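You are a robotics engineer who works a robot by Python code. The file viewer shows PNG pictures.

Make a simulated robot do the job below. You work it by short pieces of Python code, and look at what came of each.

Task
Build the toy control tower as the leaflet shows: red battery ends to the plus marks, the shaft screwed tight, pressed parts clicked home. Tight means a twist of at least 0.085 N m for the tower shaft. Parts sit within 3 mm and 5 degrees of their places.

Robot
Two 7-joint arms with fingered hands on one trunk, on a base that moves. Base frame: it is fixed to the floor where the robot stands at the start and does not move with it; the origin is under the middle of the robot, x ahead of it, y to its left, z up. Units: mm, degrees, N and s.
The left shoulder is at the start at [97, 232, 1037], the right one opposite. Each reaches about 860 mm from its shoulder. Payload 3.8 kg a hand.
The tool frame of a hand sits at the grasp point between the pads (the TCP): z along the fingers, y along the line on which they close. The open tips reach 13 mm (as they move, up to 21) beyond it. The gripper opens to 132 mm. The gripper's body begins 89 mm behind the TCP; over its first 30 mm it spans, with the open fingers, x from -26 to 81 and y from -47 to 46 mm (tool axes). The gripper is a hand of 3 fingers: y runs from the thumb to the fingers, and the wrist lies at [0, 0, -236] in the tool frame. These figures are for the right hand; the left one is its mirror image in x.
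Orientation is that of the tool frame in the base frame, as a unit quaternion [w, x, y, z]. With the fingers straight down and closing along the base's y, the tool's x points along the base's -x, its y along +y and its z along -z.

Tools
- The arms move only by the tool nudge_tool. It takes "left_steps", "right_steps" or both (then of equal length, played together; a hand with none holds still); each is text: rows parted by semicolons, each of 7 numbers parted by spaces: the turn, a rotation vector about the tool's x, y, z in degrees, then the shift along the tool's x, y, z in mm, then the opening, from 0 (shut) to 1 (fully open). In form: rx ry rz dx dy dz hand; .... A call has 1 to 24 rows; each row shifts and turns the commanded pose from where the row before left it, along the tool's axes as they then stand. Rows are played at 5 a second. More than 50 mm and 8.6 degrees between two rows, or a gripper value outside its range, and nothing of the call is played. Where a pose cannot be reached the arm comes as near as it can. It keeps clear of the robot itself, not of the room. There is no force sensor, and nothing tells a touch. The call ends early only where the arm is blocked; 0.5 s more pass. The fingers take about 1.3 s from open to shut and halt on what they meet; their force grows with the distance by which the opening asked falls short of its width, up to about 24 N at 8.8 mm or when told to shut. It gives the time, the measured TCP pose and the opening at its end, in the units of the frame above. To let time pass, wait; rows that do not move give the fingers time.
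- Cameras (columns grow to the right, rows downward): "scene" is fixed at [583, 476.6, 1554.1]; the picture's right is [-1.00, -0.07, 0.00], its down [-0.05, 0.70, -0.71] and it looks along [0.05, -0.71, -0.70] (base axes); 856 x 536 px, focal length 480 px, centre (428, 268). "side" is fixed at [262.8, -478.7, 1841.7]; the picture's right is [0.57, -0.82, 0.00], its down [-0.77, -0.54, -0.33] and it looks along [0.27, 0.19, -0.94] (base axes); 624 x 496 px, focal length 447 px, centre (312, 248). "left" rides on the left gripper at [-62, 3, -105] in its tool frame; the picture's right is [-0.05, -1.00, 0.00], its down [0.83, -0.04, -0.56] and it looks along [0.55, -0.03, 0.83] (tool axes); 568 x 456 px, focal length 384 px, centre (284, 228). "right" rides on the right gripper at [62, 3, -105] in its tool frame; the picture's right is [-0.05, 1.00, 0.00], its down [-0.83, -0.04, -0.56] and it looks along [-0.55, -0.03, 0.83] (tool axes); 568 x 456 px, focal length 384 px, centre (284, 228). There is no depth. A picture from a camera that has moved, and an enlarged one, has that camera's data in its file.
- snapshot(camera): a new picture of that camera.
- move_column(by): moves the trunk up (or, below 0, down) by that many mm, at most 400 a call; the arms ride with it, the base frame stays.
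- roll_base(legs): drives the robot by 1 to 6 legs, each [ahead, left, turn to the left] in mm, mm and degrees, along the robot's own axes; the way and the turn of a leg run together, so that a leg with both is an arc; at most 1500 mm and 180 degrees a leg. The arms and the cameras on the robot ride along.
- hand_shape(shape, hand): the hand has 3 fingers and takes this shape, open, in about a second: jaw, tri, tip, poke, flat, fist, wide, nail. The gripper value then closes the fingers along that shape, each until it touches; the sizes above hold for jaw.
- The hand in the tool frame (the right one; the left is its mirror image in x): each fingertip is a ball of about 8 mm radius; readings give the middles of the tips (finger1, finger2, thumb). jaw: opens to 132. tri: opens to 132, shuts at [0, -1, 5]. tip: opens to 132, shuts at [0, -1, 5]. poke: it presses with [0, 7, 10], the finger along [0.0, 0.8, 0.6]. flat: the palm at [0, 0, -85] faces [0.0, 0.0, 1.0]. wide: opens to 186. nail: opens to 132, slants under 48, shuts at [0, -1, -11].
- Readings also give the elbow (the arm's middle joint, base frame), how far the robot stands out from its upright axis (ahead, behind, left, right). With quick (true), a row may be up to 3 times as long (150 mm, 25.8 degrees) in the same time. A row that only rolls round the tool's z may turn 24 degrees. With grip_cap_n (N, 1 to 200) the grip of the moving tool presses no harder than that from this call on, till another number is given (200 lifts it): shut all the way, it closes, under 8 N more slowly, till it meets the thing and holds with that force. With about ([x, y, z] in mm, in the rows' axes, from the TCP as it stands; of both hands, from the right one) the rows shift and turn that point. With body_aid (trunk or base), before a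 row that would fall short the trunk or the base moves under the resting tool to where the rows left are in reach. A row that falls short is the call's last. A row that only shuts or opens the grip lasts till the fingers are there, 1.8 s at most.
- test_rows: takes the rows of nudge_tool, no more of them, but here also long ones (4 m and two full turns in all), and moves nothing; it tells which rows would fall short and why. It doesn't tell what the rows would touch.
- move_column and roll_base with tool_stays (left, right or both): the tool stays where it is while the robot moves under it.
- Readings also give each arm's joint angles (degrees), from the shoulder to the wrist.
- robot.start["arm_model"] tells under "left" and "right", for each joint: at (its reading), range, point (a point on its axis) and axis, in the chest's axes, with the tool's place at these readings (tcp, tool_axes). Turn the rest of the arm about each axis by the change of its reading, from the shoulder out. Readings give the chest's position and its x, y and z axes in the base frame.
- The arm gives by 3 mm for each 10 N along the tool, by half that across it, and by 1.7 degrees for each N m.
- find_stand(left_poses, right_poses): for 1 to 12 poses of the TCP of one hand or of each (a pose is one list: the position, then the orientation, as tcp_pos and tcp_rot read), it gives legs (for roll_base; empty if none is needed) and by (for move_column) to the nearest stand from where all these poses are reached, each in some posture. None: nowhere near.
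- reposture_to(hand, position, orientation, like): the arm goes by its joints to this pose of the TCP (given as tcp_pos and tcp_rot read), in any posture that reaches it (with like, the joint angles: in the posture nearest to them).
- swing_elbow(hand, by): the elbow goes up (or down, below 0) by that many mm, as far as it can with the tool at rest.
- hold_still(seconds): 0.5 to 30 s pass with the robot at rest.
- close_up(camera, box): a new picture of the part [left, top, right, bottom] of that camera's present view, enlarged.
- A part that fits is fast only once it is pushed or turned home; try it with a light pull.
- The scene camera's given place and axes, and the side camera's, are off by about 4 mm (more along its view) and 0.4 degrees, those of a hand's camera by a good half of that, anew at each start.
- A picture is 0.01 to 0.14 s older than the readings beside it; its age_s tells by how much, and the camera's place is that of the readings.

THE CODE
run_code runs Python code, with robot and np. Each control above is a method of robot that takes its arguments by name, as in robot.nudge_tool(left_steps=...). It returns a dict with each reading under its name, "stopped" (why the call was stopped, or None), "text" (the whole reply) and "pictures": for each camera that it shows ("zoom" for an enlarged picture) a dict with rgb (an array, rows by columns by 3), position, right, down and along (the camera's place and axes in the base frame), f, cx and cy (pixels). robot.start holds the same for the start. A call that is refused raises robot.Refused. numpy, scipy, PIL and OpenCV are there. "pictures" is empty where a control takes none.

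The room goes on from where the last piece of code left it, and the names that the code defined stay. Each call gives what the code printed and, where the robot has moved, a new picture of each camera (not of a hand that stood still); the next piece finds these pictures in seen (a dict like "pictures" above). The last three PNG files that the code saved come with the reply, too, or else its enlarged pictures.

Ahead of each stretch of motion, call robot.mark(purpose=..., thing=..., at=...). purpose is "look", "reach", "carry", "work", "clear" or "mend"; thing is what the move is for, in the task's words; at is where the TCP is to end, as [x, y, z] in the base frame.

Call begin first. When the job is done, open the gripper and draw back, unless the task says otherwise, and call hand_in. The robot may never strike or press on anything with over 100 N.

Request:
begin()

```text
The code runs in /workdir/runs/start0.
clock: 0.0
left_tcp_pos: [439.5, 6.3, 1031.3]
left_tcp_rot: [0.0, 0.0, 1.0, 0.0]
left_finger_gap: 131.7
left_shape: jaw
left_fingertips: [[-12.0, 74.3, 5.9], [11.7, 73.8, 5.3], [-0.1, -74.4, 4.2]]
left_joint angles: [137.8, 43.8, -61.8, 92.8, -67.4, 109.1, -3.8]
left_elbow: [394.8, 283.0, 1159.5]
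right_tcp_pos: [333.9, -285.7, 1091.4]
right_tcp_rot: [-0.001, 0.0, 1.0, 0.001]
right_finger_gap: 132.0
right_shape: jaw
right_fingertips: [[12.6, 74.0, 4.5], [-11.2, 74.5, 4.7], [-0.6, -75.7, 4.2]]
right_joint angles: [45.8, 137.0, 20.1, 110.0, -35.4, 100.9, 131.2]
right_elbow: [105.2, -464.9, 1248.4]
trunk travel left (down, up): [-325.0, 157.0]
robot x, y, heading: [1.6, -1.0, -0.0]
stands out: [527.0, 283.0, 346.0, 543.0]
chest position: [50.9, -0.2, 1024.3]
chest axes: [[0.8578, 0.0, -0.514], [0.0, 1.0, 0.0], [0.514, 0.0, 0.8578]]
at 0 s; pictures: scene, right, left, side
```

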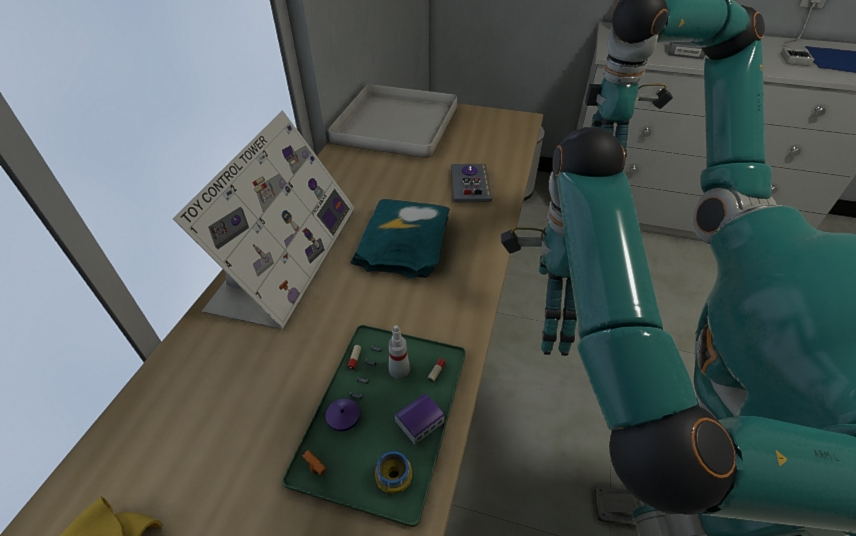

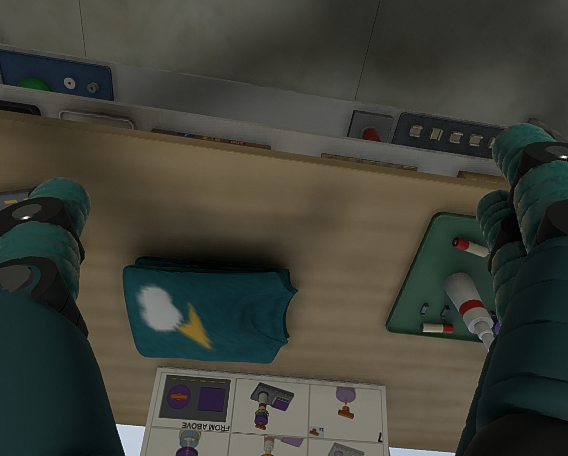

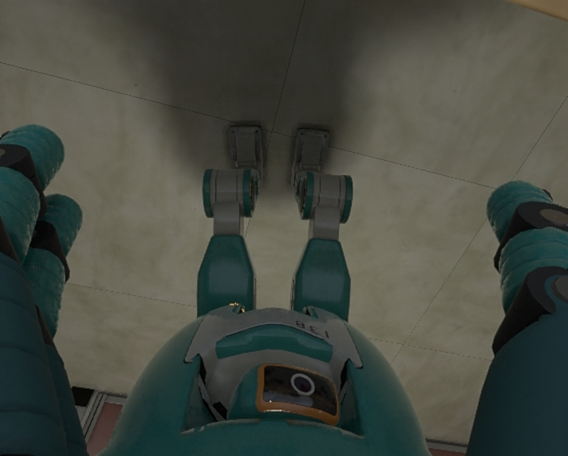

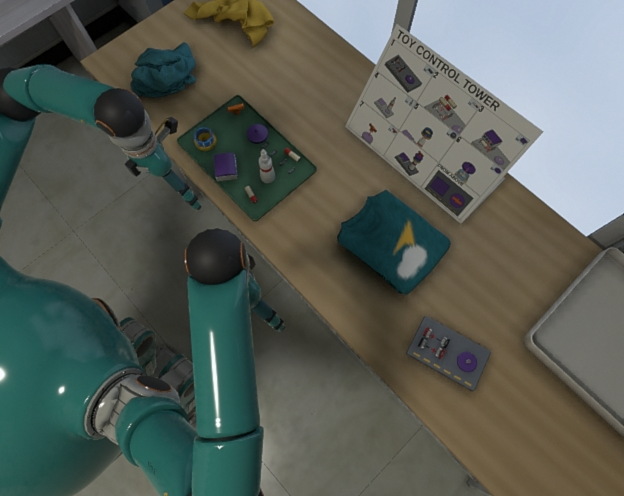

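```python
from PIL import Image
import json
print(robot.start.keys())
print(robot.start['text'] if 'text' in robot.start else '')
print(json.dumps(robot.start['arm_model'],default=str))
def cu(cam,box,name=None):
    r=robot.close_up(camera=cam,box=box)
    p=r['pictures']['zoom']
    if name: Image.fromarray(p['rgb']).save(name)
    return p
p=cu('side',[340,15,550,230],'a.png'); print(p['rgb'].shape)
p=cu('scene',[165,105,365,335],'b.png')
p=cu('scene',[270,315,480,530],'c.png')
```

```text
dict_keys(['stopped', 'text', 'clock', 'left_tcp_pos', 'left_tcp_rot', 'left_finger_gap', 'left_shape', 'left_fingertips', 'left_joint angles', 'left_elbow', 'right_tcp_pos', 'right_tcp_rot', 'right_finger_gap', 'right_shape', 'right_fingertips', 'right_joint angles', 'right_elbow', 'trunk travel left (down, up)', 'robot x, y, heading', 'stands out', 'chest position', 'chest axes', 'pictures', 'arm_model'])
clock: 0.0
left_tcp_pos: [439.5, 6.3, 1031.3]
left_tcp_rot: [0.0, 0.0, 1.0, 0.0]
left_finger_gap: 131.7
left_shape: jaw
left_fingertips: [[-12.0, 74.3, 5.9], [11.7, 73.8, 5.3], [-0.1, -74.4, 4.2]]
left_joint angles: [137.8, 43.8, -61.8, 92.8, -67.4, 109.1, -3.8]
left_elbow: [394.8, 283.0, 1159.5]
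right_tcp_pos: [333.9, -285.7, 1091.4]
right_tcp_rot: [-0.001, 0.0, 1.0, 0.001]
right_finger_gap: 132.0
right_shape: jaw
right_fingertips: [[12.6, 74.0, 4.5], [-11.2, 74.5, 4.7], [-0.6, -75.7, 4.2]]
right_joint angles: [45.8, 137.0, 20.1, 110.0, -35.4, 100.9, 131.2]
right_elbow: [105.2, -464.9, 1248.4]
trunk travel left (down, up): [-325.0, 157.0]
robot x, y, heading: [1.6, -1.0, -0.0]
stands out: [527.0, 283.0, 346.0, 543.0]
chest position: [50.9, -0.2, 1024.3]
chest axes: [[0.8578, 0.0, -0.514], [0.0, 1.0, 0.0], [0.514, 0.0, 0.8578]]
{"left": {"at": [137.77, 43.82, -61.79, 92.76, -67.38, 109.07, -3.84], "range": [[-66.0, 170.0], [-23.0, 147.0], [-147.0, 147.0], [2.0, 144.0], [-164.0, 164.0], [-115.0, 115.0], [-172.0, 172.0]], "point": [[20.0, 173.9, 0.0], [33.7, 232.4, 33.9], [91.8, 254.9, 107.9], [224.9, 279.8, 290.9], [231.7, 195.6, 343.8], [208.8, 4.7, 407.1], [237.1, 4.7, 359.9]], "axis": [[0.0, -0.9553, -0.2955], [-0.7405, -0.1986, 0.6421], [-0.6008, -0.2326, -0.7648], [0.7949, -0.275, -0.5408], [0.1134, 0.943, -0.3129], [0.8559, 0.0673, 0.5127], [-0.5139, 0.0001, 0.8578]], "slides": [false, false, false, false, false, false, false], "tcp": [330.3, 4.7, 204.3], "tool_axes": [[-0.8578, -0.0002, -0.5139], [-0.0002, 1.0, -0.0002], [0.5139, -0.0001, -0.8578]]}, "right": {"at": [45.83, 136.98, 20.12, 110.03, -35.4, 100.94, 131.24], "range": [[-66.0, 170.0], [-23.0, 147.0], [-147.0, 147.0], [2.0, 144.0], [-164.0, 164.0], [-115.0, 115.0], [-172.0, 172.0]], "point": [[20.0, -173.9, 0.0], [34.6, -241.1, 5.9], [0.2, -311.4, 62.7], [-67.2, -462.9, 218.6], [-21.7, -417.1, 294.6], [86.7, -286.2, 404.5], [115.0, -286.2, 357.3]], "axis": [[0.0, -0.9553, 0.2955], [-0.6968, -0.212, -0.6852], [-0.3564, -0.7268, 0.5872], [-0.8242, 0.5406, 0.1689], [0.5356, 0.6471, 0.5426], [-0.5652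, 0.7521, -0.339], [0.5144, 0.0001, -0.8576]], "slides": [false, false, false, false, false, false, false], "tcp": [208.3, -286.2, 201.8], "tool_axes": [[-0.8576, 0.0002, -0.5144], [0.0001, 1.0, 0.0001], [0.5144, 0.0001, -0.8576]]}}
(496, 624, 3)
at 0 s; pictures: a.png, b.png, c.png
```

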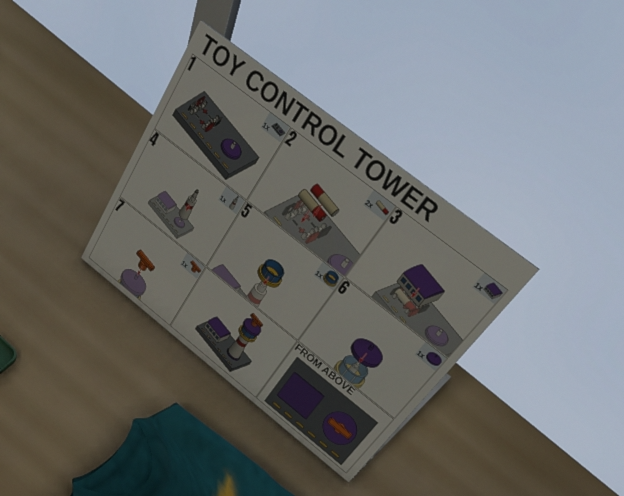

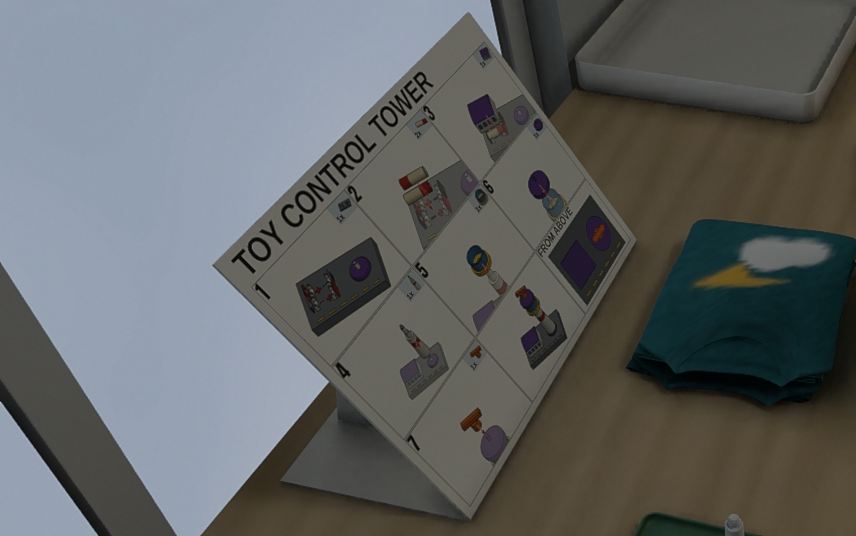

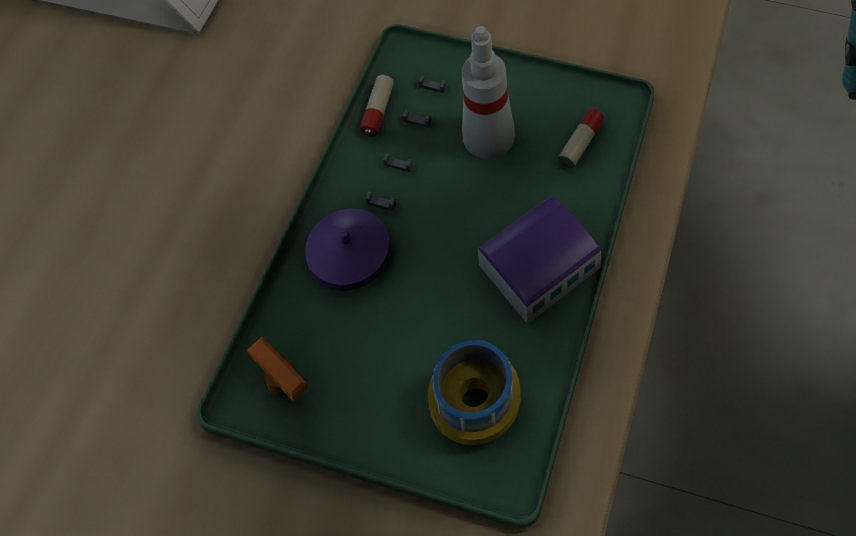

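```python
import cv2
def info(p): return {k:(v if k!='rgb' else v.shape) for k,v in p.items()}
print(info(p))
for k,v in robot.start['pictures'].items(): print(k,info(v))
def ray(p,u,v):
    d=np.array(p['along'])+np.array(p['right'])*(u-p['cx'])/p['f']+np.array(p['down'])*(v-p['cy'])/p['f']
    return np.array(p['position'],float),d/np.linalg.norm(d)
def proj(p,X):
    X=np.asarray(X,float)-np.array(p['position'])
    z=X@np.array(p['along'])
    return np.stack([p['cx']+p['f']*(X@np.array(p['right']))/z,p['cy']+p['f']*(X@np.array(p['down']))/z],-1)
def hit(p,u,v,z):
    o,d=ray(p,u,v); return o+d*(z-o[2])/d[2]
def tri(obs):
    A=np.zeros((3,3));b=np.zeros(3);rs=[]
    for p,u,v in obs:
        o,d=ray(p,u,v);M=np.eye(3)-np.outer(d,d);A+=M;b+=M@o;rs.append((o,M))
    X=np.linalg.solve(A,b)
    return X,[round(float(np.linalg.norm(M@(X-o))),1) for o,M in rs]
S0=robot.start['pictures']
np.set_printoptions(precision=2,suppress=True)
# leaflet corners
sc=S0['scene'];sd=S0['side']
cs=[((174,218),(397,24)),((285,111),(543,131)),((354,208),(462,223)),((283,328),(346,126))]
L=[]
for a,b in cs:
    X,e=tri([(sc,*a),(sd,*b)]);print(X,e);L.append(X)
```

```text
{'position': array([ 583. ,  476.6, 1554.1]), 'right': array([-0.9977, -0.0671,  0.    ]), 'down': array([-0.0472,  0.7023, -0.7103]), 'along': array([ 0.0477, -0.7087, -0.7039]), 'f': 1197.1, 'cx': 560.1, 'cy': -117.2, 'age_s': 0.097, 'rgb': (536, 856, 3)}
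scene {'position': array([ 583. ,  476.6, 1554.1]), 'right': array([-0.9977, -0.0671,  0.    ]), 'down': array([-0.0472,  0.7023, -0.7103]), 'along': array([ 0.0477, -0.7087, -0.7039]), 'f': 480.2, 'cx': 428.0, 'cy': 268.0, 'age_s': 0.097, 'rgb': (536, 856, 3)}
right {'position': array([ 271.5, -281.3, 1195.2]), 'right': array([ 5.200e-02,  9.986e-01, -8.000e-04]), 'down': array([ 0.8304, -0.0428,  0.5555]), 'along': array([ 0.5547, -0.0296, -0.8315]), 'f': 384.1, 'cx': 284.0, 'cy': 228.0, 'age_s': 0.114, 'rgb': (456, 568, 3)}
left {'position': array([ 502.5,    9.3, 1134.2]), 'right': array([ 5.200e-02, -9.986e-01, -4.000e-04]), 'down': array([-0.8299, -0.0435,  0.5562]), 'along': array([-0.5554, -0.0285, -0.831 ]), 'f': 384.1, 'cx': 284.0, 'cy': 228.0, 'age_s': 0.093, 'rgb': (456, 568, 3)}
side {'position': array([ 262.8, -478.7, 1841.7]), 'right': array([ 0.5707, -0.8212,  0.    ]), 'down': array([-0.7738, -0.5378, -0.3346]), 'along': array([ 0.2748,  0.191 , -0.9424]), 'f': 446.6, 'cx': 312.0, 'cy': 248.0, 'age_s': 0.108, 'rgb': (496, 624, 3)}
[1076.99 -156.72 1021.16] [2.2, 2.2]
[ 996.37 -567.04 1021.97] [5.6, 5.6]
[ 855.2  -542.02  759.59] [4.3, 4.3]
[ 931.77 -128.29  758.83] [4.3, 4.3]
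at 0 s; pictures: none, as the robot has not moved
```

```python
L=np.array(L)
def rect(cam,corners_px,u0,u1,v0,v1,scale=1500):
    # homography from leaflet unit coordinates to base picture px
    H=cv2.getPerspectiveTransform(np.float32([[0,0],[1,0],[1,1],[0,1]]),np.float32(corners_px))
    q=cv2.perspectiveTransform(np.float32([[[u0,v0],[u1,v0],[u1,v1],[u0,v1]]]),H)[0]
    box=[int(q[:,0].min())-1,int(q[:,1].min())-1,int(q[:,0].max())+2,int(q[:,1].max())+2]
    p=cu(cam,box); b=S0[cam]
    k=p['f']/b['f']
    q2=np.stack([(q[:,0]-b['cx'])*k+p['cx'],(q[:,1]-b['cy'])*k+p['cy']],-1)
    W=int((u1-u0)*scale);Hh=int((v1-v0)*scale*0.72)
    H2=cv2.getPerspectiveTransform(np.float32(q2),np.float32([[0,0],[W,0],[W,Hh],[0,Hh]]))
    return cv2.warpPerspective(p['rgb'],H2,(W,Hh),flags=cv2.INTER_CUBIC)
csd=[c[1] for c in cs];csc=[c[0] for c in cs]
def bright(a,g=1.6): return np.clip(a.astype(float)*g,0,255).astype(np.uint8)
rows=[]
for j,(v0,v1) in enumerate([(0.1,0.44),(0.38,0.72),(0.66,1.0)]):
    ims=[];
    for cam,c in (('side',csd),('scene',csc)):
        ims.append(np.hstack([rect(cam,c,u0,u0+0.3334,v0,v1) for u0 in (0,0.3333,0.6666)]))
    Image.fromarray(bright(np.vstack([i[:,:1490] for i in ims]))).save(f'row{j}.png')
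```

```text
at 0 s; pictures: row0.png, row1.png, row2.png
```

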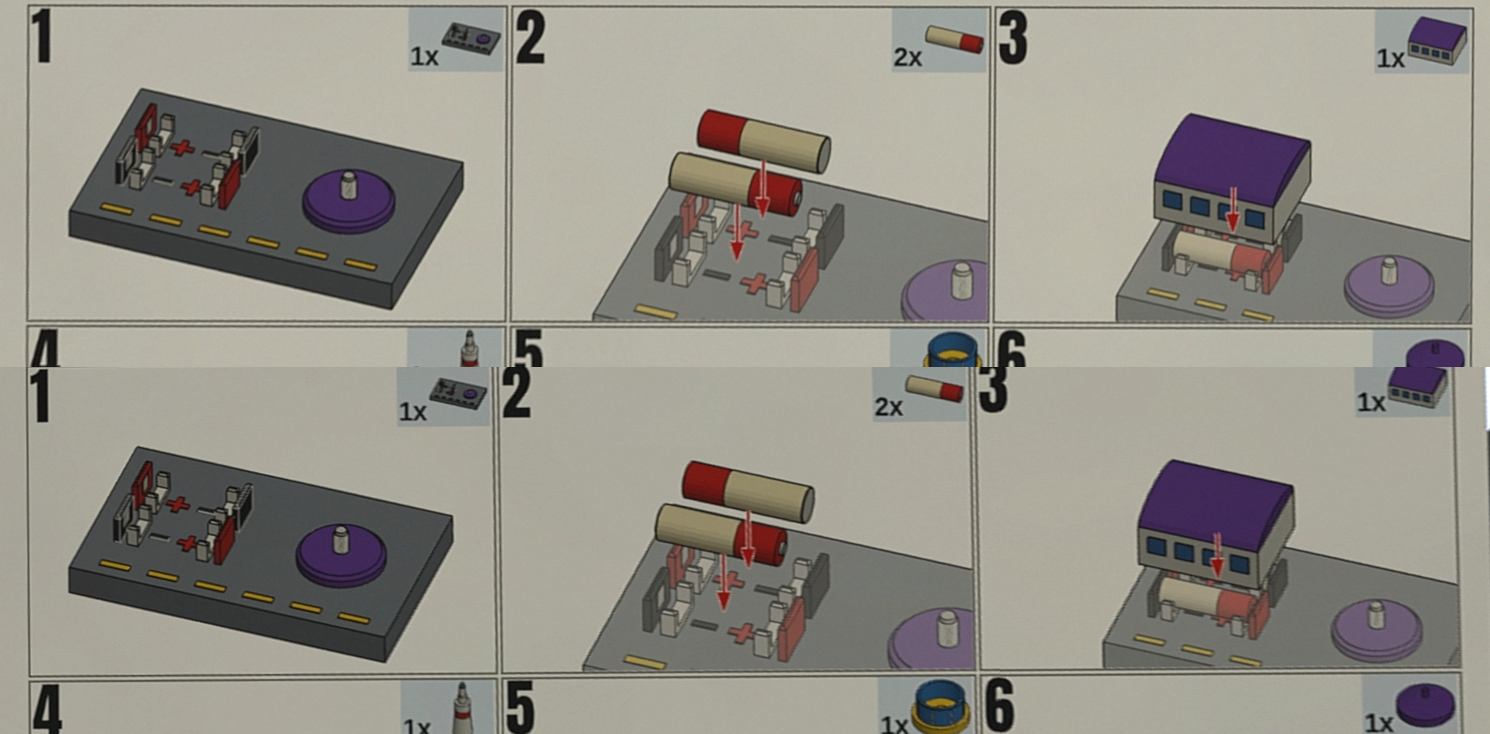

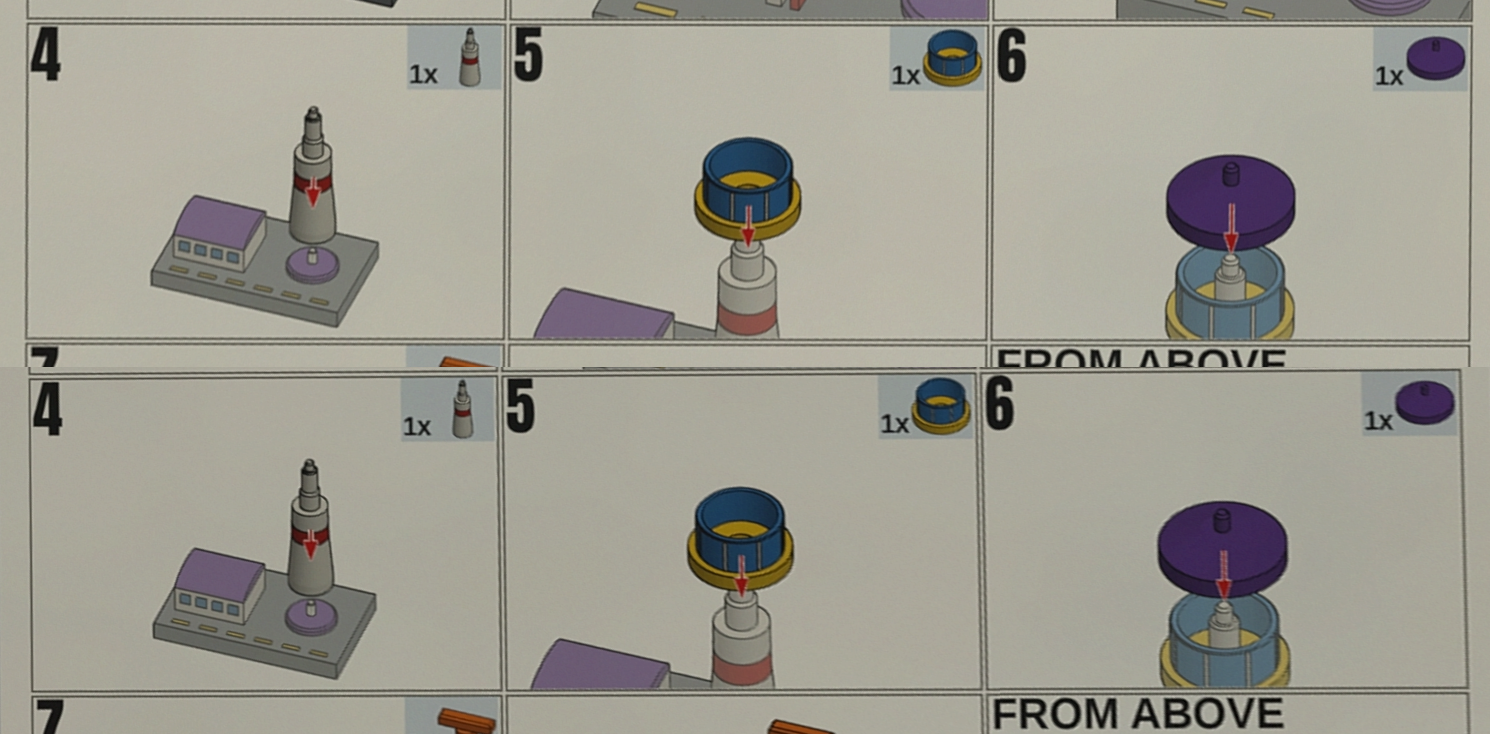

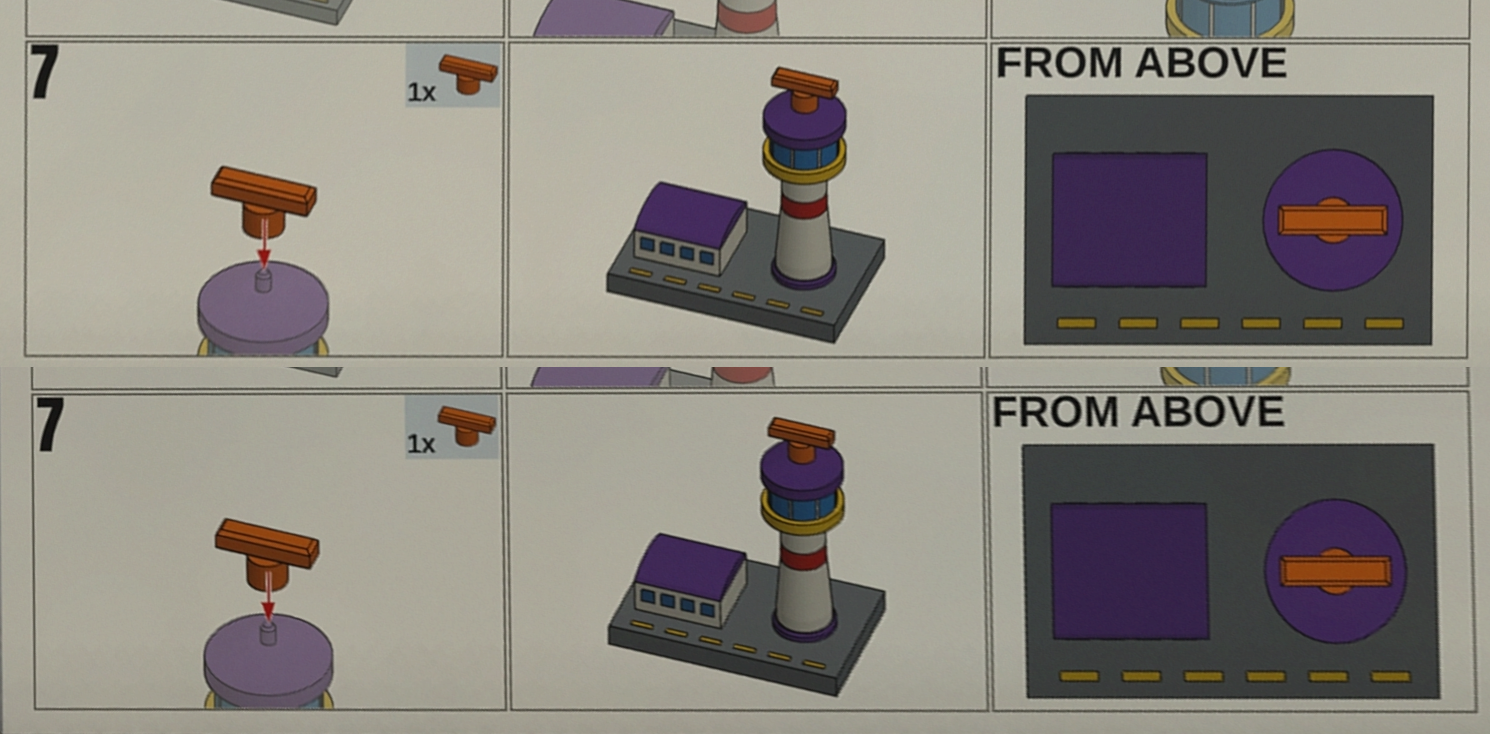

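```python
Z={}
def cz(key,cam,box,g=1.6,save=True):
    p=cu(cam,box); Z[key]=p
    if save: Image.fromarray(bright(p['rgb'],g)).save(key+'.png')
    return p
cz('base_sd','side',[398,310,502,393])
cz('base_sc','scene',[430,155,512,207])
cz('tray_sd','side',[165,90,330,225])
```

```text
at 0 s; pictures: base_sd.png, base_sc.png, tray_sd.png
```

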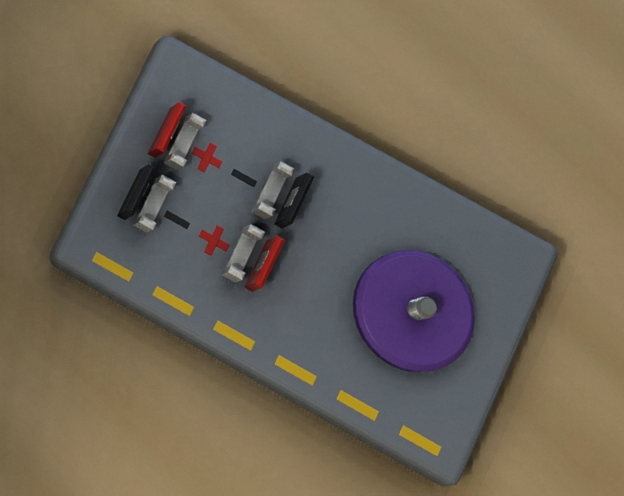

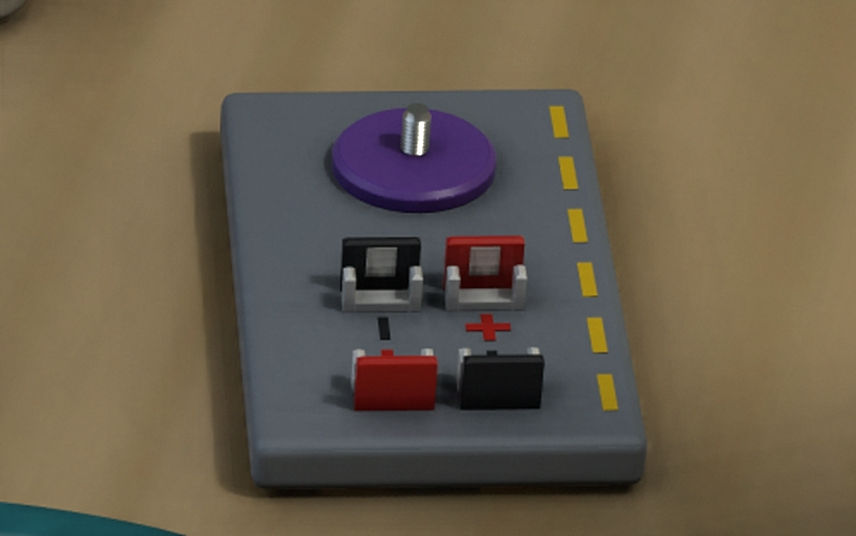

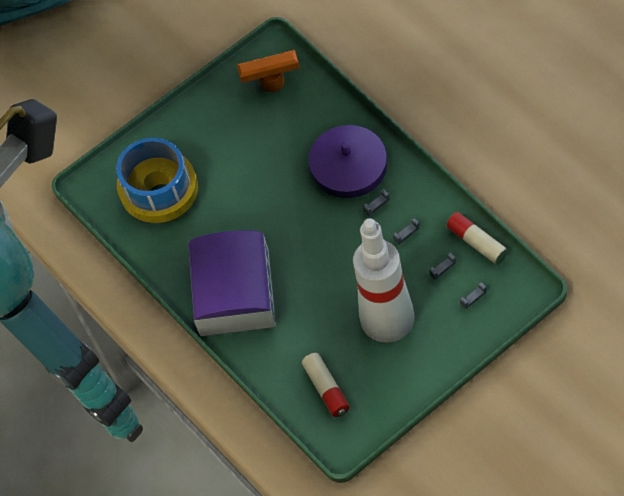

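```python
cz('t1_sc','scene',[330,320,462,402],2.0)
cz('t2_sc','scene',[290,390,460,500],2.0)
cz('t1_sd','side',[225,135,315,207],1.8)
```

```text
at 0 s; pictures: t1_sc.png, t2_sc.png, t1_sd.png
```

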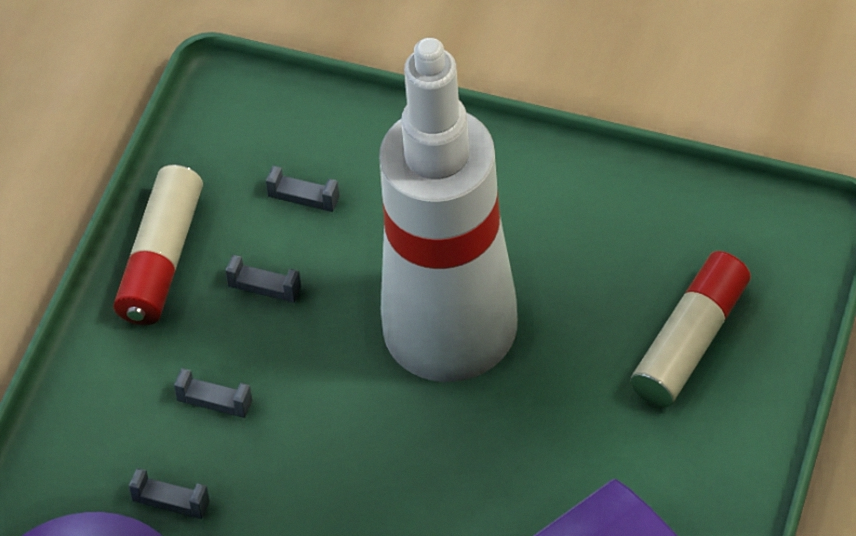

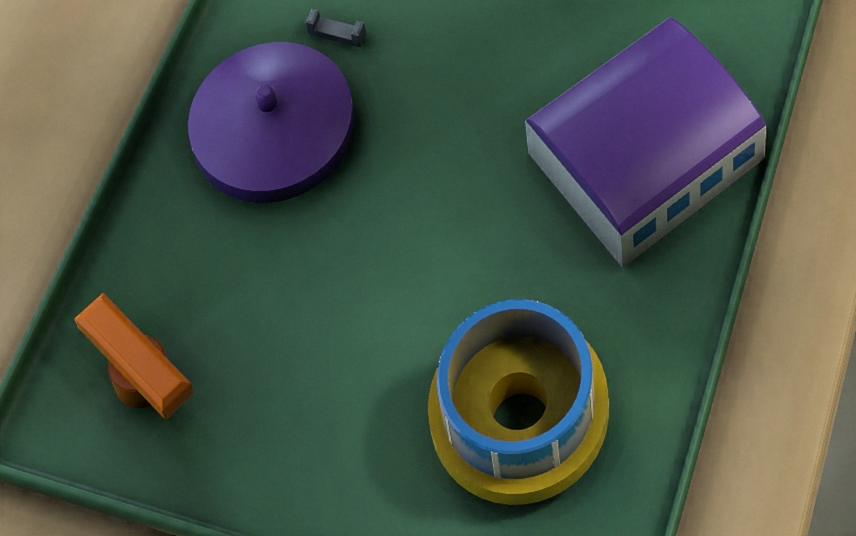

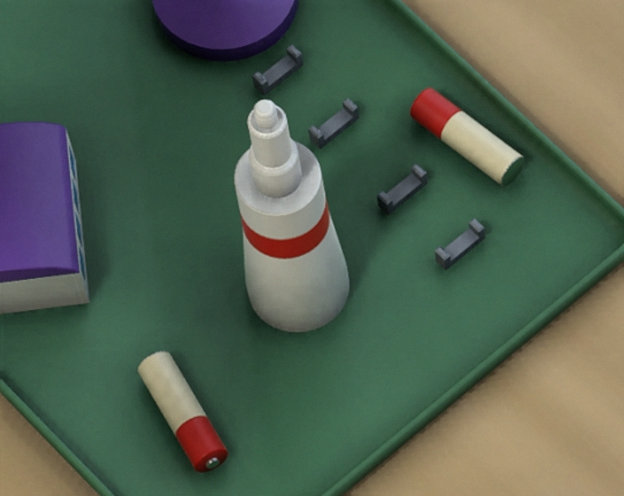

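```python
cz('t2_sd','side',[185,95,285,185],1.8)
cz('house_sc','scene',[380,385,460,450],2.2)
cz('r_tray','right',[380,200,520,350],1.8)
```

```text
at 0 s; pictures: t2_sd.png, house_sc.png, r_tray.png
```

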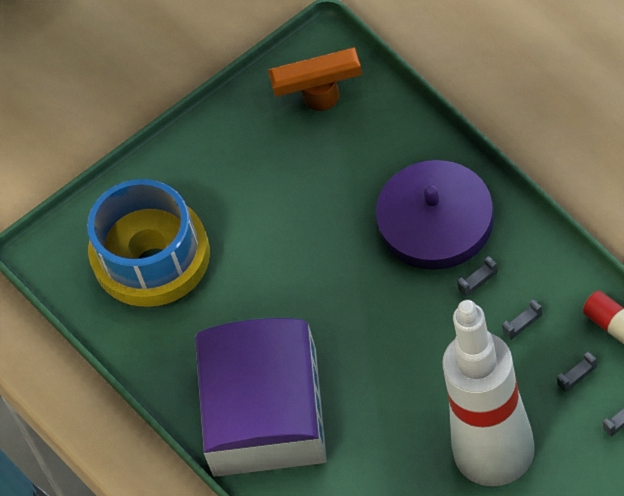

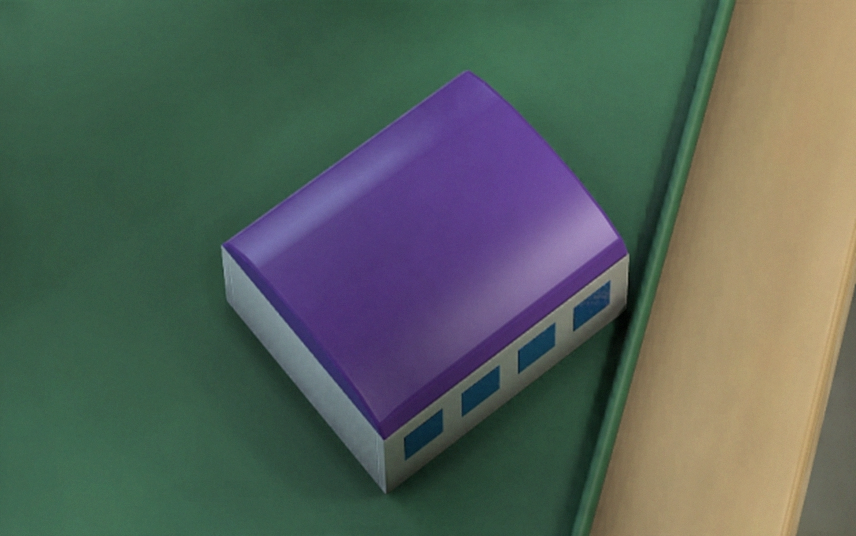

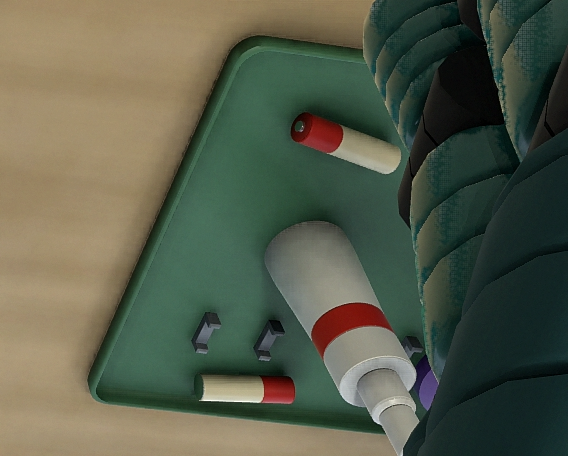

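```python
def T(name,*obs):
    X,e=tri([(Z[k],u,v) for k,u,v in obs]);print(name,X,e);return X
T('shaft top',('t1_sc',429,46),('t1_sd',264,107))
T('batA nub',('t1_sc',136,314),('t1_sd',419,98)) # hidden in side
T('batB nub',('t1_sd',213,463),('r_tray',299,127))
T('roof pin',('t2_sc',265,91),('t2_sd',431,190))
T('stud top',('base_sc',417,110),('base_sd',427,308))
T('plus1',('base_sc',488,327),('base_sd',214,240))
T('minus',('base_sc',384,328),('base_sd',243,178))
for a,b in [((558,122),(420,440)),((568,173),(357,405)),((577,226),(295,370)),((587,279),(234,335)),((597,335),(173,301)),((608,392),(112,266))]:
    T('dash',('base_sc',*a),('base_sd',*b))
T('crad1',('t1_sc',302,189),('t1_sd',460,243),('r_tray',206,332))
T('crad2',('t1_sc',263,279),('t1_sd',402,189),('r_tray',269,340))
T('house c1',('house_sc',222,245),('t2_sd',197,334))
T('house c1',('house_sc',222,245),('t2_sd',309,322))
T('house c2',('house_sc',468,72),('t2_sd',319,438))
T('house c3',('house_sc',628,253),('t2_sd',204,452))
T('house c4',('house_sc',384,438),('t2_sd',196,336))
T('radar',('t2_sc',133,354),('t2_sd',315,69))
T('cab top',('t2_sc',515,376),('t2_sd',138,222))
```

```text
shaft top [676.37 -42.91 891.32] [2.9, 2.9]
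batA nub [769.27 -34.58 766.78] [3.4, 3.4]
batB nub [599.56 -59.57 756.93] [1.2, 1.2]
roof pin [766.4   61.07 784.4 ] [3.2, 3.2]
stud top [ 545.08 -717.93  791.67] [2.8, 2.8]
plus1 [ 524.85 -640.91  773.82] [3.3, 3.3]
minus [ 552.66 -638.48  773.81] [3.0, 3.0]
dash [ 504.38 -743.09  773.44] [3.2, 3.2]
dash [ 501.97 -717.02  773.62] [3.2, 3.2]
dash [ 499.87 -691.14  773.44] [3.2, 3.2]
dash [ 497.72 -665.21  773.83] [3.3, 3.3]
dash [ 495.48 -639.39  773.59] [3.2, 3.2]
dash [ 493.26 -613.03  774.  ] [3.4, 3.4]
crad1 [726.57 -84.59 762.72] [2.6, 3.8, 1.4]
crad2 [733.47 -51.18 762.88] [2.6, 3.6, 1.3]
house c1 [647.08  88.26 812.07] [18.4, 18.4]
house c1 [671.66  65.38 782.99] [3.5, 3.5]
house c2 [622.96  21.27 783.89] [3.9, 3.9]
house c3 [585.73  62.15 784.07] [3.4, 3.4]
house c4 [633.62 106.   783.53] [3.4, 3.4]
radar [792.81 156.75 779.57] [3.2, 3.2]
cab top [662.88 162.73 797.07] [3.3, 3.3]
at 0 s; pictures: none, as the robot has not moved
```

```python
from scipy.spatial.transform import Rotation as Rot, Slerp
from scipy.optimize import least_squares
def crop(p,box,k=3,g=1.6,step=20,pts=None,lines=None):
    x0,y0,x1,y1=[int(v) for v in box]
    a=bright(p['rgb'][y0:y1,x0:x1],g)
    a=cv2.resize(a,None,fx=k,fy=k,interpolation=cv2.INTER_CUBIC).copy()
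    if step:
        for x in range((x0//step+1)*step,x1,step):
            X=int((x-x0)*k);cv2.line(a,(X,0),(X,8),(255,255,0),1);cv2.putText(a,str(x),(X-12,20),0,0.38,(255,255,0),1)
        for y in range((y0//step+1)*step,y1,step):
            Y=int((y-y0)*k);cv2.line(a,(0,Y),(8,Y),(255,255,0),1);cv2.putText(a,str(y),(10,Y+4),0,0.38,(255,255,0),1)
    if pts is not None:
        for u,v in pts: cv2.circle(a,(int(round((u-x0)*k)),int(round((v-y0)*k))),2,(0,255,0),-1)
    if lines is not None:
        for l in lines:
            q=((np.asarray(l)-[x0,y0])*k-0.5)
            cv2.polylines(a,[np.round(q*16).astype(np.int32)],False,(0,255,0),1,cv2.LINE_AA,4)
    return a
def sv(a,n): Image.fromarray(a).save(n+'.png')
sv(crop(Z['base_sc'],[320,90,570,425],3,1.9),'a')
sv(crop(Z['base_sd'],[100,85,330,305],4,1.7),'b')
def Rdown(az):
    # tool z down, tool x at azimuth az (deg)
    a=np.radians(az);x=np.array([np.cos(a),np.sin(a),0]);z=np.array([0,0,-1.]);return np.stack([x,np.cross(z,x),z],1)
def q_of(R):
    q=Rot.from_matrix(R).as_quat();return [float(q[3]),*map(float,q[:3])]
def R_of(q): return Rot.from_quat([q[1],q[2],q[3],q[0]]).as_matrix()
def pose(P,R): return [*map(float,P),*q_of(R)]
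ps=[pose([765,-60,765],Rdown(-95)),pose([607,-40,765],Rdown(-112)),pose([630,64,775],Rdown(-138)),pose([676,-43,840],Rdown(-90)),pose([663,163,780],Rdown(-90)),pose([766,61,765],Rdown(-90)),pose([793,157,775],Rdown(-130)),pose([540,-635,785],Rdown(-85)),pose([545,-718,950],Rdown(-85)),pose([545,-718,860],Rdown(-85))]
r=robot.find_stand(right_poses=ps);print(r['text'])
r=robot.test_rows(right_steps='0 0 -8 40 0 0 1; 0 0 -8 40 0 0 1');print(r)
```

```text
legs: [[300.0, 0.0, 0.0], [0.0, 0.0, 15.0]]
by: 100.0
{'stopped': None, 'text': 'every row is in reach\nright fingertips at the last pose, as now bent (base frame): [[222.0, -224.0, 1086.0], [245.0, -217.0, 1086.0], [275.0, -364.0, 1087.0]]', 'every row is in reach': '', 'right fingertips at the last pose, as now bent (base frame)': [[222.0, -224.0, 1086.0], [245.0, -217.0, 1086.0], [275.0, -364.0, 1087.0]], 'pictures': {}}
at 0 s; pictures: scene, side, a.png, b.png
```

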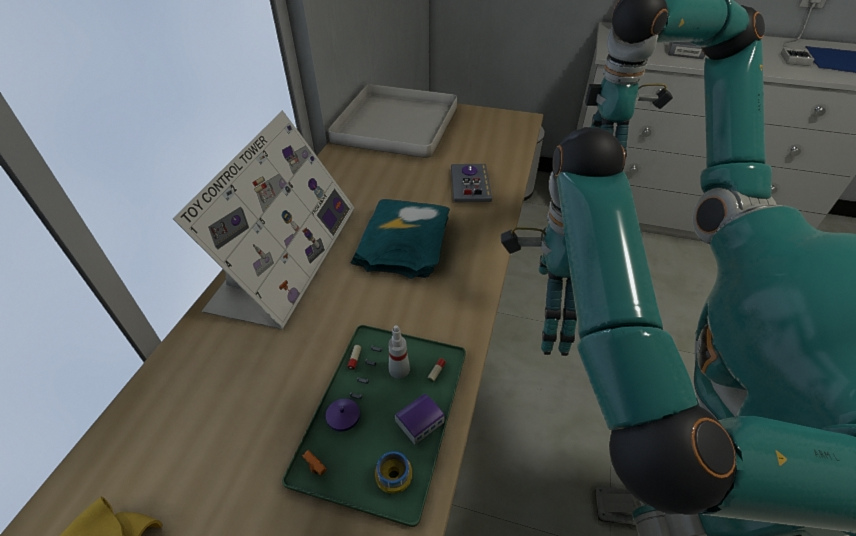

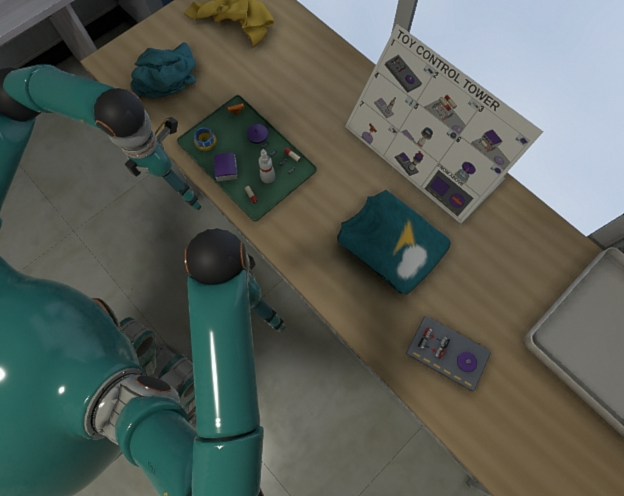

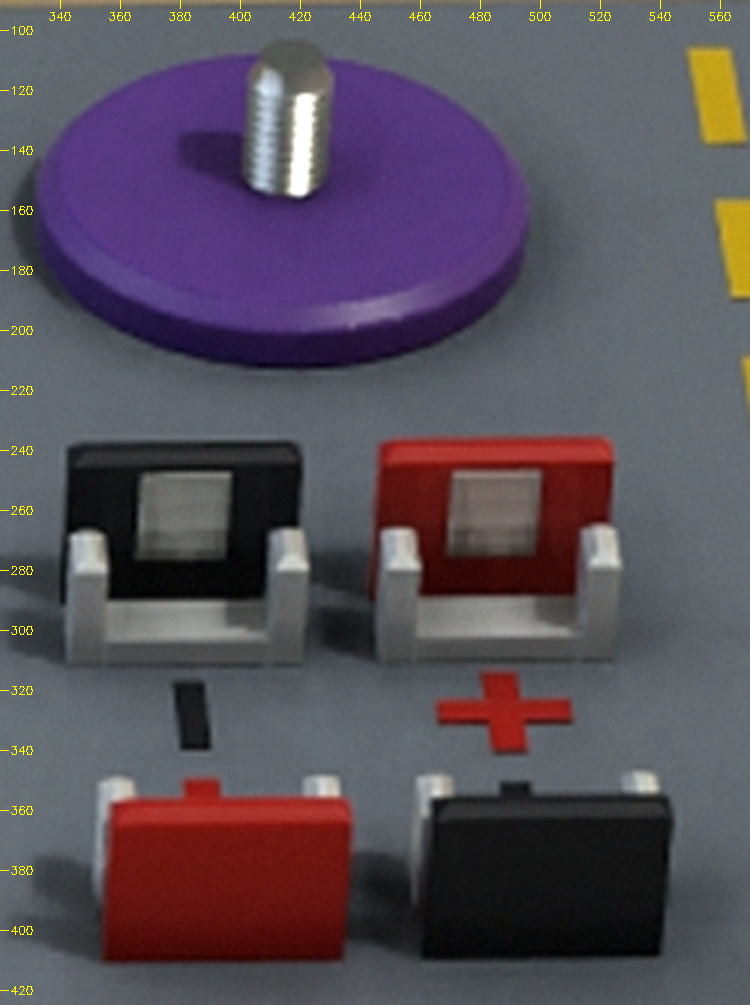

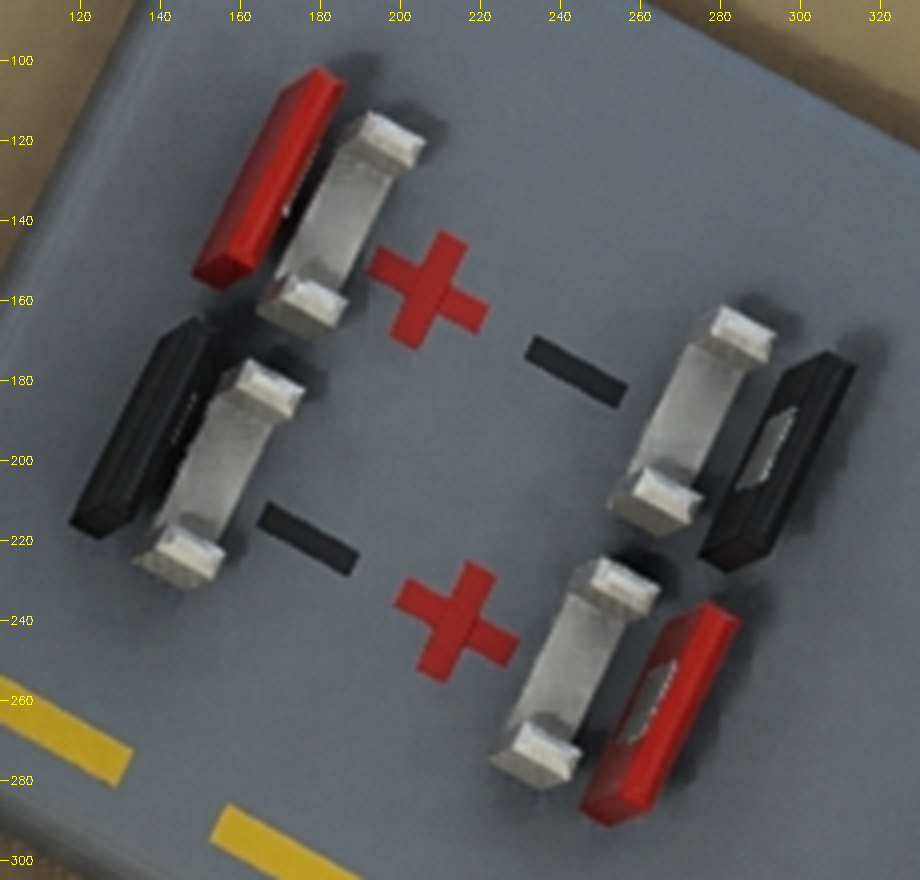

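```python
cz('lh_sc','scene',[490,210,650,365],2.2)
cz('lh_sd','side',[95,100,235,220],1.8)
cz('rh_sd','side',[215,235,315,345],1.8)
```

```text
at 0 s; pictures: lh_sc.png, lh_sd.png, rh_sd.png
```

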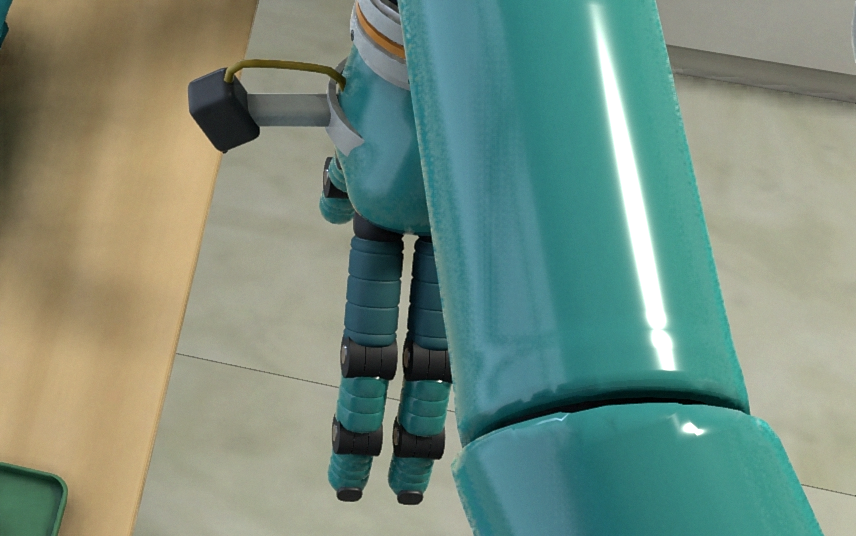

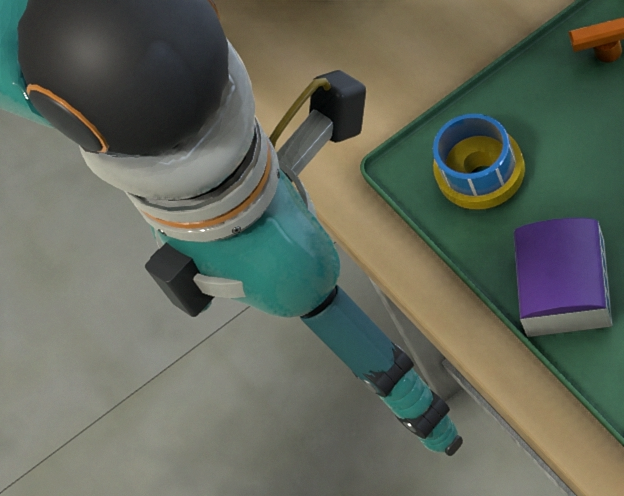

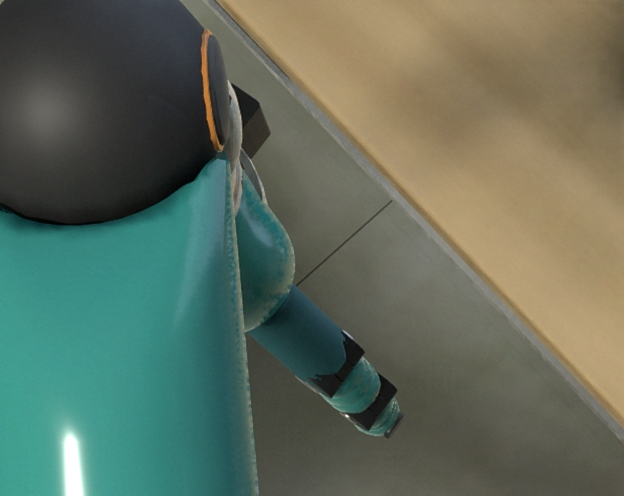

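```python
import scipy.ndimage as ndi
CAL={c:np.zeros(6) for c in ('scene','side','right','left')}
for k in Z:
    Z[k]['cam']='scene' if k.endswith('_sc') else 'side' if k.endswith('_sd') else 'right'
    Z[k]['view']=Z[k]['cam']+'0'
VIEW={}
def cz(key,cam,box,g=1.6,save=True,view=None):
    p=dict(cu(cam,box)); p['cam']=cam;p['view']=view or (cam+'0' if cam in('scene','side') else cam+'_'+'_'.join('%.0f'%v for v in p['position'])); Z[key]=p
    if save: Image.fromarray(bright(p['rgb'],g)).save(key+'.png')
    return p
def camframe(p,cal=None,vw=None):
    R=np.stack([p['right'],p['down'],p['along']],1).astype(float)
    U,_,Vt=np.linalg.svd(R);R=U@Vt
    c=(CAL if cal is None else cal)[p['cam']]+(VIEW if vw is None else vw).get(p.get('view'),0)
    return np.array(p['position'],float)+R@c[:3], R@Rot.from_rotvec(np.radians(c[3:])).as_matrix()
def proj(p,X,cal=None,vw=None):
    o,R=camframe(p,cal,vw);Y=(np.asarray(X,float)-o)@R
    return np.stack([p['cx']+p['f']*Y[...,0]/Y[...,2],p['cy']+p['f']*Y[...,1]/Y[...,2]],-1)
def ray(p,u,v):
    o,R=camframe(p);d=R@np.array([(u-p['cx'])/p['f'],(v-p['cy'])/p['f'],1.]);return o,d/np.linalg.norm(d)
def blob(p,u,v,r=25,tol=0.5):
    # centroid of the patch that has the colour at (u,v), against the local background
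    a=p['rgb'].astype(float);u=int(u);v=int(v)
    x0=max(u-r,0);y0=max(v-r,0);w=a[y0:v+r+1,x0:u+r+1]
    c=a[v-1:v+2,u-1:u+2].mean((0,1));bg=np.median(w.reshape(-1,3),0)
    t=((w-bg)@(c-bg))/((c-bg)@(c-bg));off=np.linalg.norm(w-bg-t[...,None]*(c-bg),axis=-1)/np.linalg.norm(c-bg)
    m=(t>tol)&(off<0.6);lab,n=ndi.label(m);m=lab==lab[v-y0,u-x0]
    m2=ndi.binary_dilation(m,iterations=2);wt=np.clip((t-0.15)/0.7,0,1)*m2
    yy,xx=np.mgrid[:w.shape[0],:w.shape[1]]
    return (xx*wt).sum()/wt.sum()+x0+.5,(yy*wt).sum()/wt.sum()+y0+.5
OBS=[] # (point, picture key, u, v, sigma px)
def ob(n,k,u,v,s=1.5,auto=0):
    if auto: u2,v2=blob(Z[k],u,v,auto);print(n,k,round(u2-u,1),round(v2-v,1),end=' | ');u,v=u2,v2;s=min(s,0.7)
    global OBS
    OBS=[o for o in OBS if not(o[0]==n and o[1]==k)];OBS.append((n,k,u,v,s))
for i,(a,b) in enumerate([((558,122),(420,440)),((568,173),(357,405)),((577,226),(295,370)),((587,279),(234,335)),((597,335),(173,301)),((608,392),(112,266))]):
    ob(f'dash{i}','base_sc',*a,auto=28);ob(f'dash{i}','base_sd',*b,auto=30)
ob('plusN','base_sc',488,327,auto=26);ob('plusN','base_sd',214,240,auto=20)
ob('minusF','base_sc',384,328,auto=16);ob('minusF','base_sd',243,178,auto=16)
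ob('plusF','base_sd',207,157,auto=18);ob('minusN','base_sd',177,220,auto=15)
ob('stud','base_sc',416.5,111);ob('stud','base_sd',427,307.5)
ob('shafttop','t1_sc',429,46);ob('shafttop','t1_sd',264.5,107)
ob('Bnub','t1_sd',213,463);ob('Bnub','r_tray',299,127,2)
ob('roofpin','t2_sc',265,90);ob('roofpin','t2_sd',431,189.5)
ob('hc1','house_sc',222,245,2);ob('hc1','t2_sd',309,322,2)
ob('hc2','house_sc',468,73,3);ob('hc2','t2_sd',319,438,2)
ob('hc3','house_sc',628,253,2);ob('hc3','t2_sd',204,452,2)
ob('hc4','house_sc',384,438,2);ob('hc4','t2_sd',196,336,2)
cz('cr_sc','scene',[335,338,395,405],2.2,False);cz('cr_sd','side',[265,138,315,180],2,False);cz('cr_r','right',[410,295,470,345],2,False)
sv(np.hstack([crop(Z['cr_sc'],[170,0,700,536],1,2.4,50)[:456],crop(Z['cr_sd'],[0,0,624,496],1,2,50)[:456],crop(Z['cr_r'],[0,0,568,456],1,2,50)]),'a')
cz('lf_r','right',[140,355,400,456],2,False)
cz('lf_sd','side',[340,90,490,230],2,False);cz('lf_sc','scene',[255,175,365,335],2,False)
sv(crop(Z['lf_r'],[0,100,568,456],2,2,50),'b')
sv(np.hstack([crop(Z['lf_sd'],[0,0,624,496],1,2,50),crop(Z['lf_sc'],[200,0,700,496],1,2,50)]),'c')
```

```text
dash0 base_sc 1.0 -0.2 | dash0 base_sd 0.2 0.8 | dash1 base_sc 0.2 -0.1 | dash1 base_sd 0.7 0.4 | dash2 base_sc 0.6 -0.5 | dash2 base_sd 0.7 0.3 | dash3 base_sc 0.3 0.4 | dash3 base_sd 0.2 0.6 | dash4 base_sc 0.3 -0.1 | dash4 base_sd 0.3 0.1 | dash5 base_sc -0.5 -0.0 | dash5 base_sd 0.7 0.9 | plusN base_sc 0.1 0.3 | plusN base_sd 0.2 0.7 | minusF base_sc 0.1 0.3 | minusF base_sd 1.2 0.2 | plusF base_sd -0.1 0.5 | minusN base_sd -0.5 -0.4 |
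at 0 s; pictures: a.png, b.png, c.png
```

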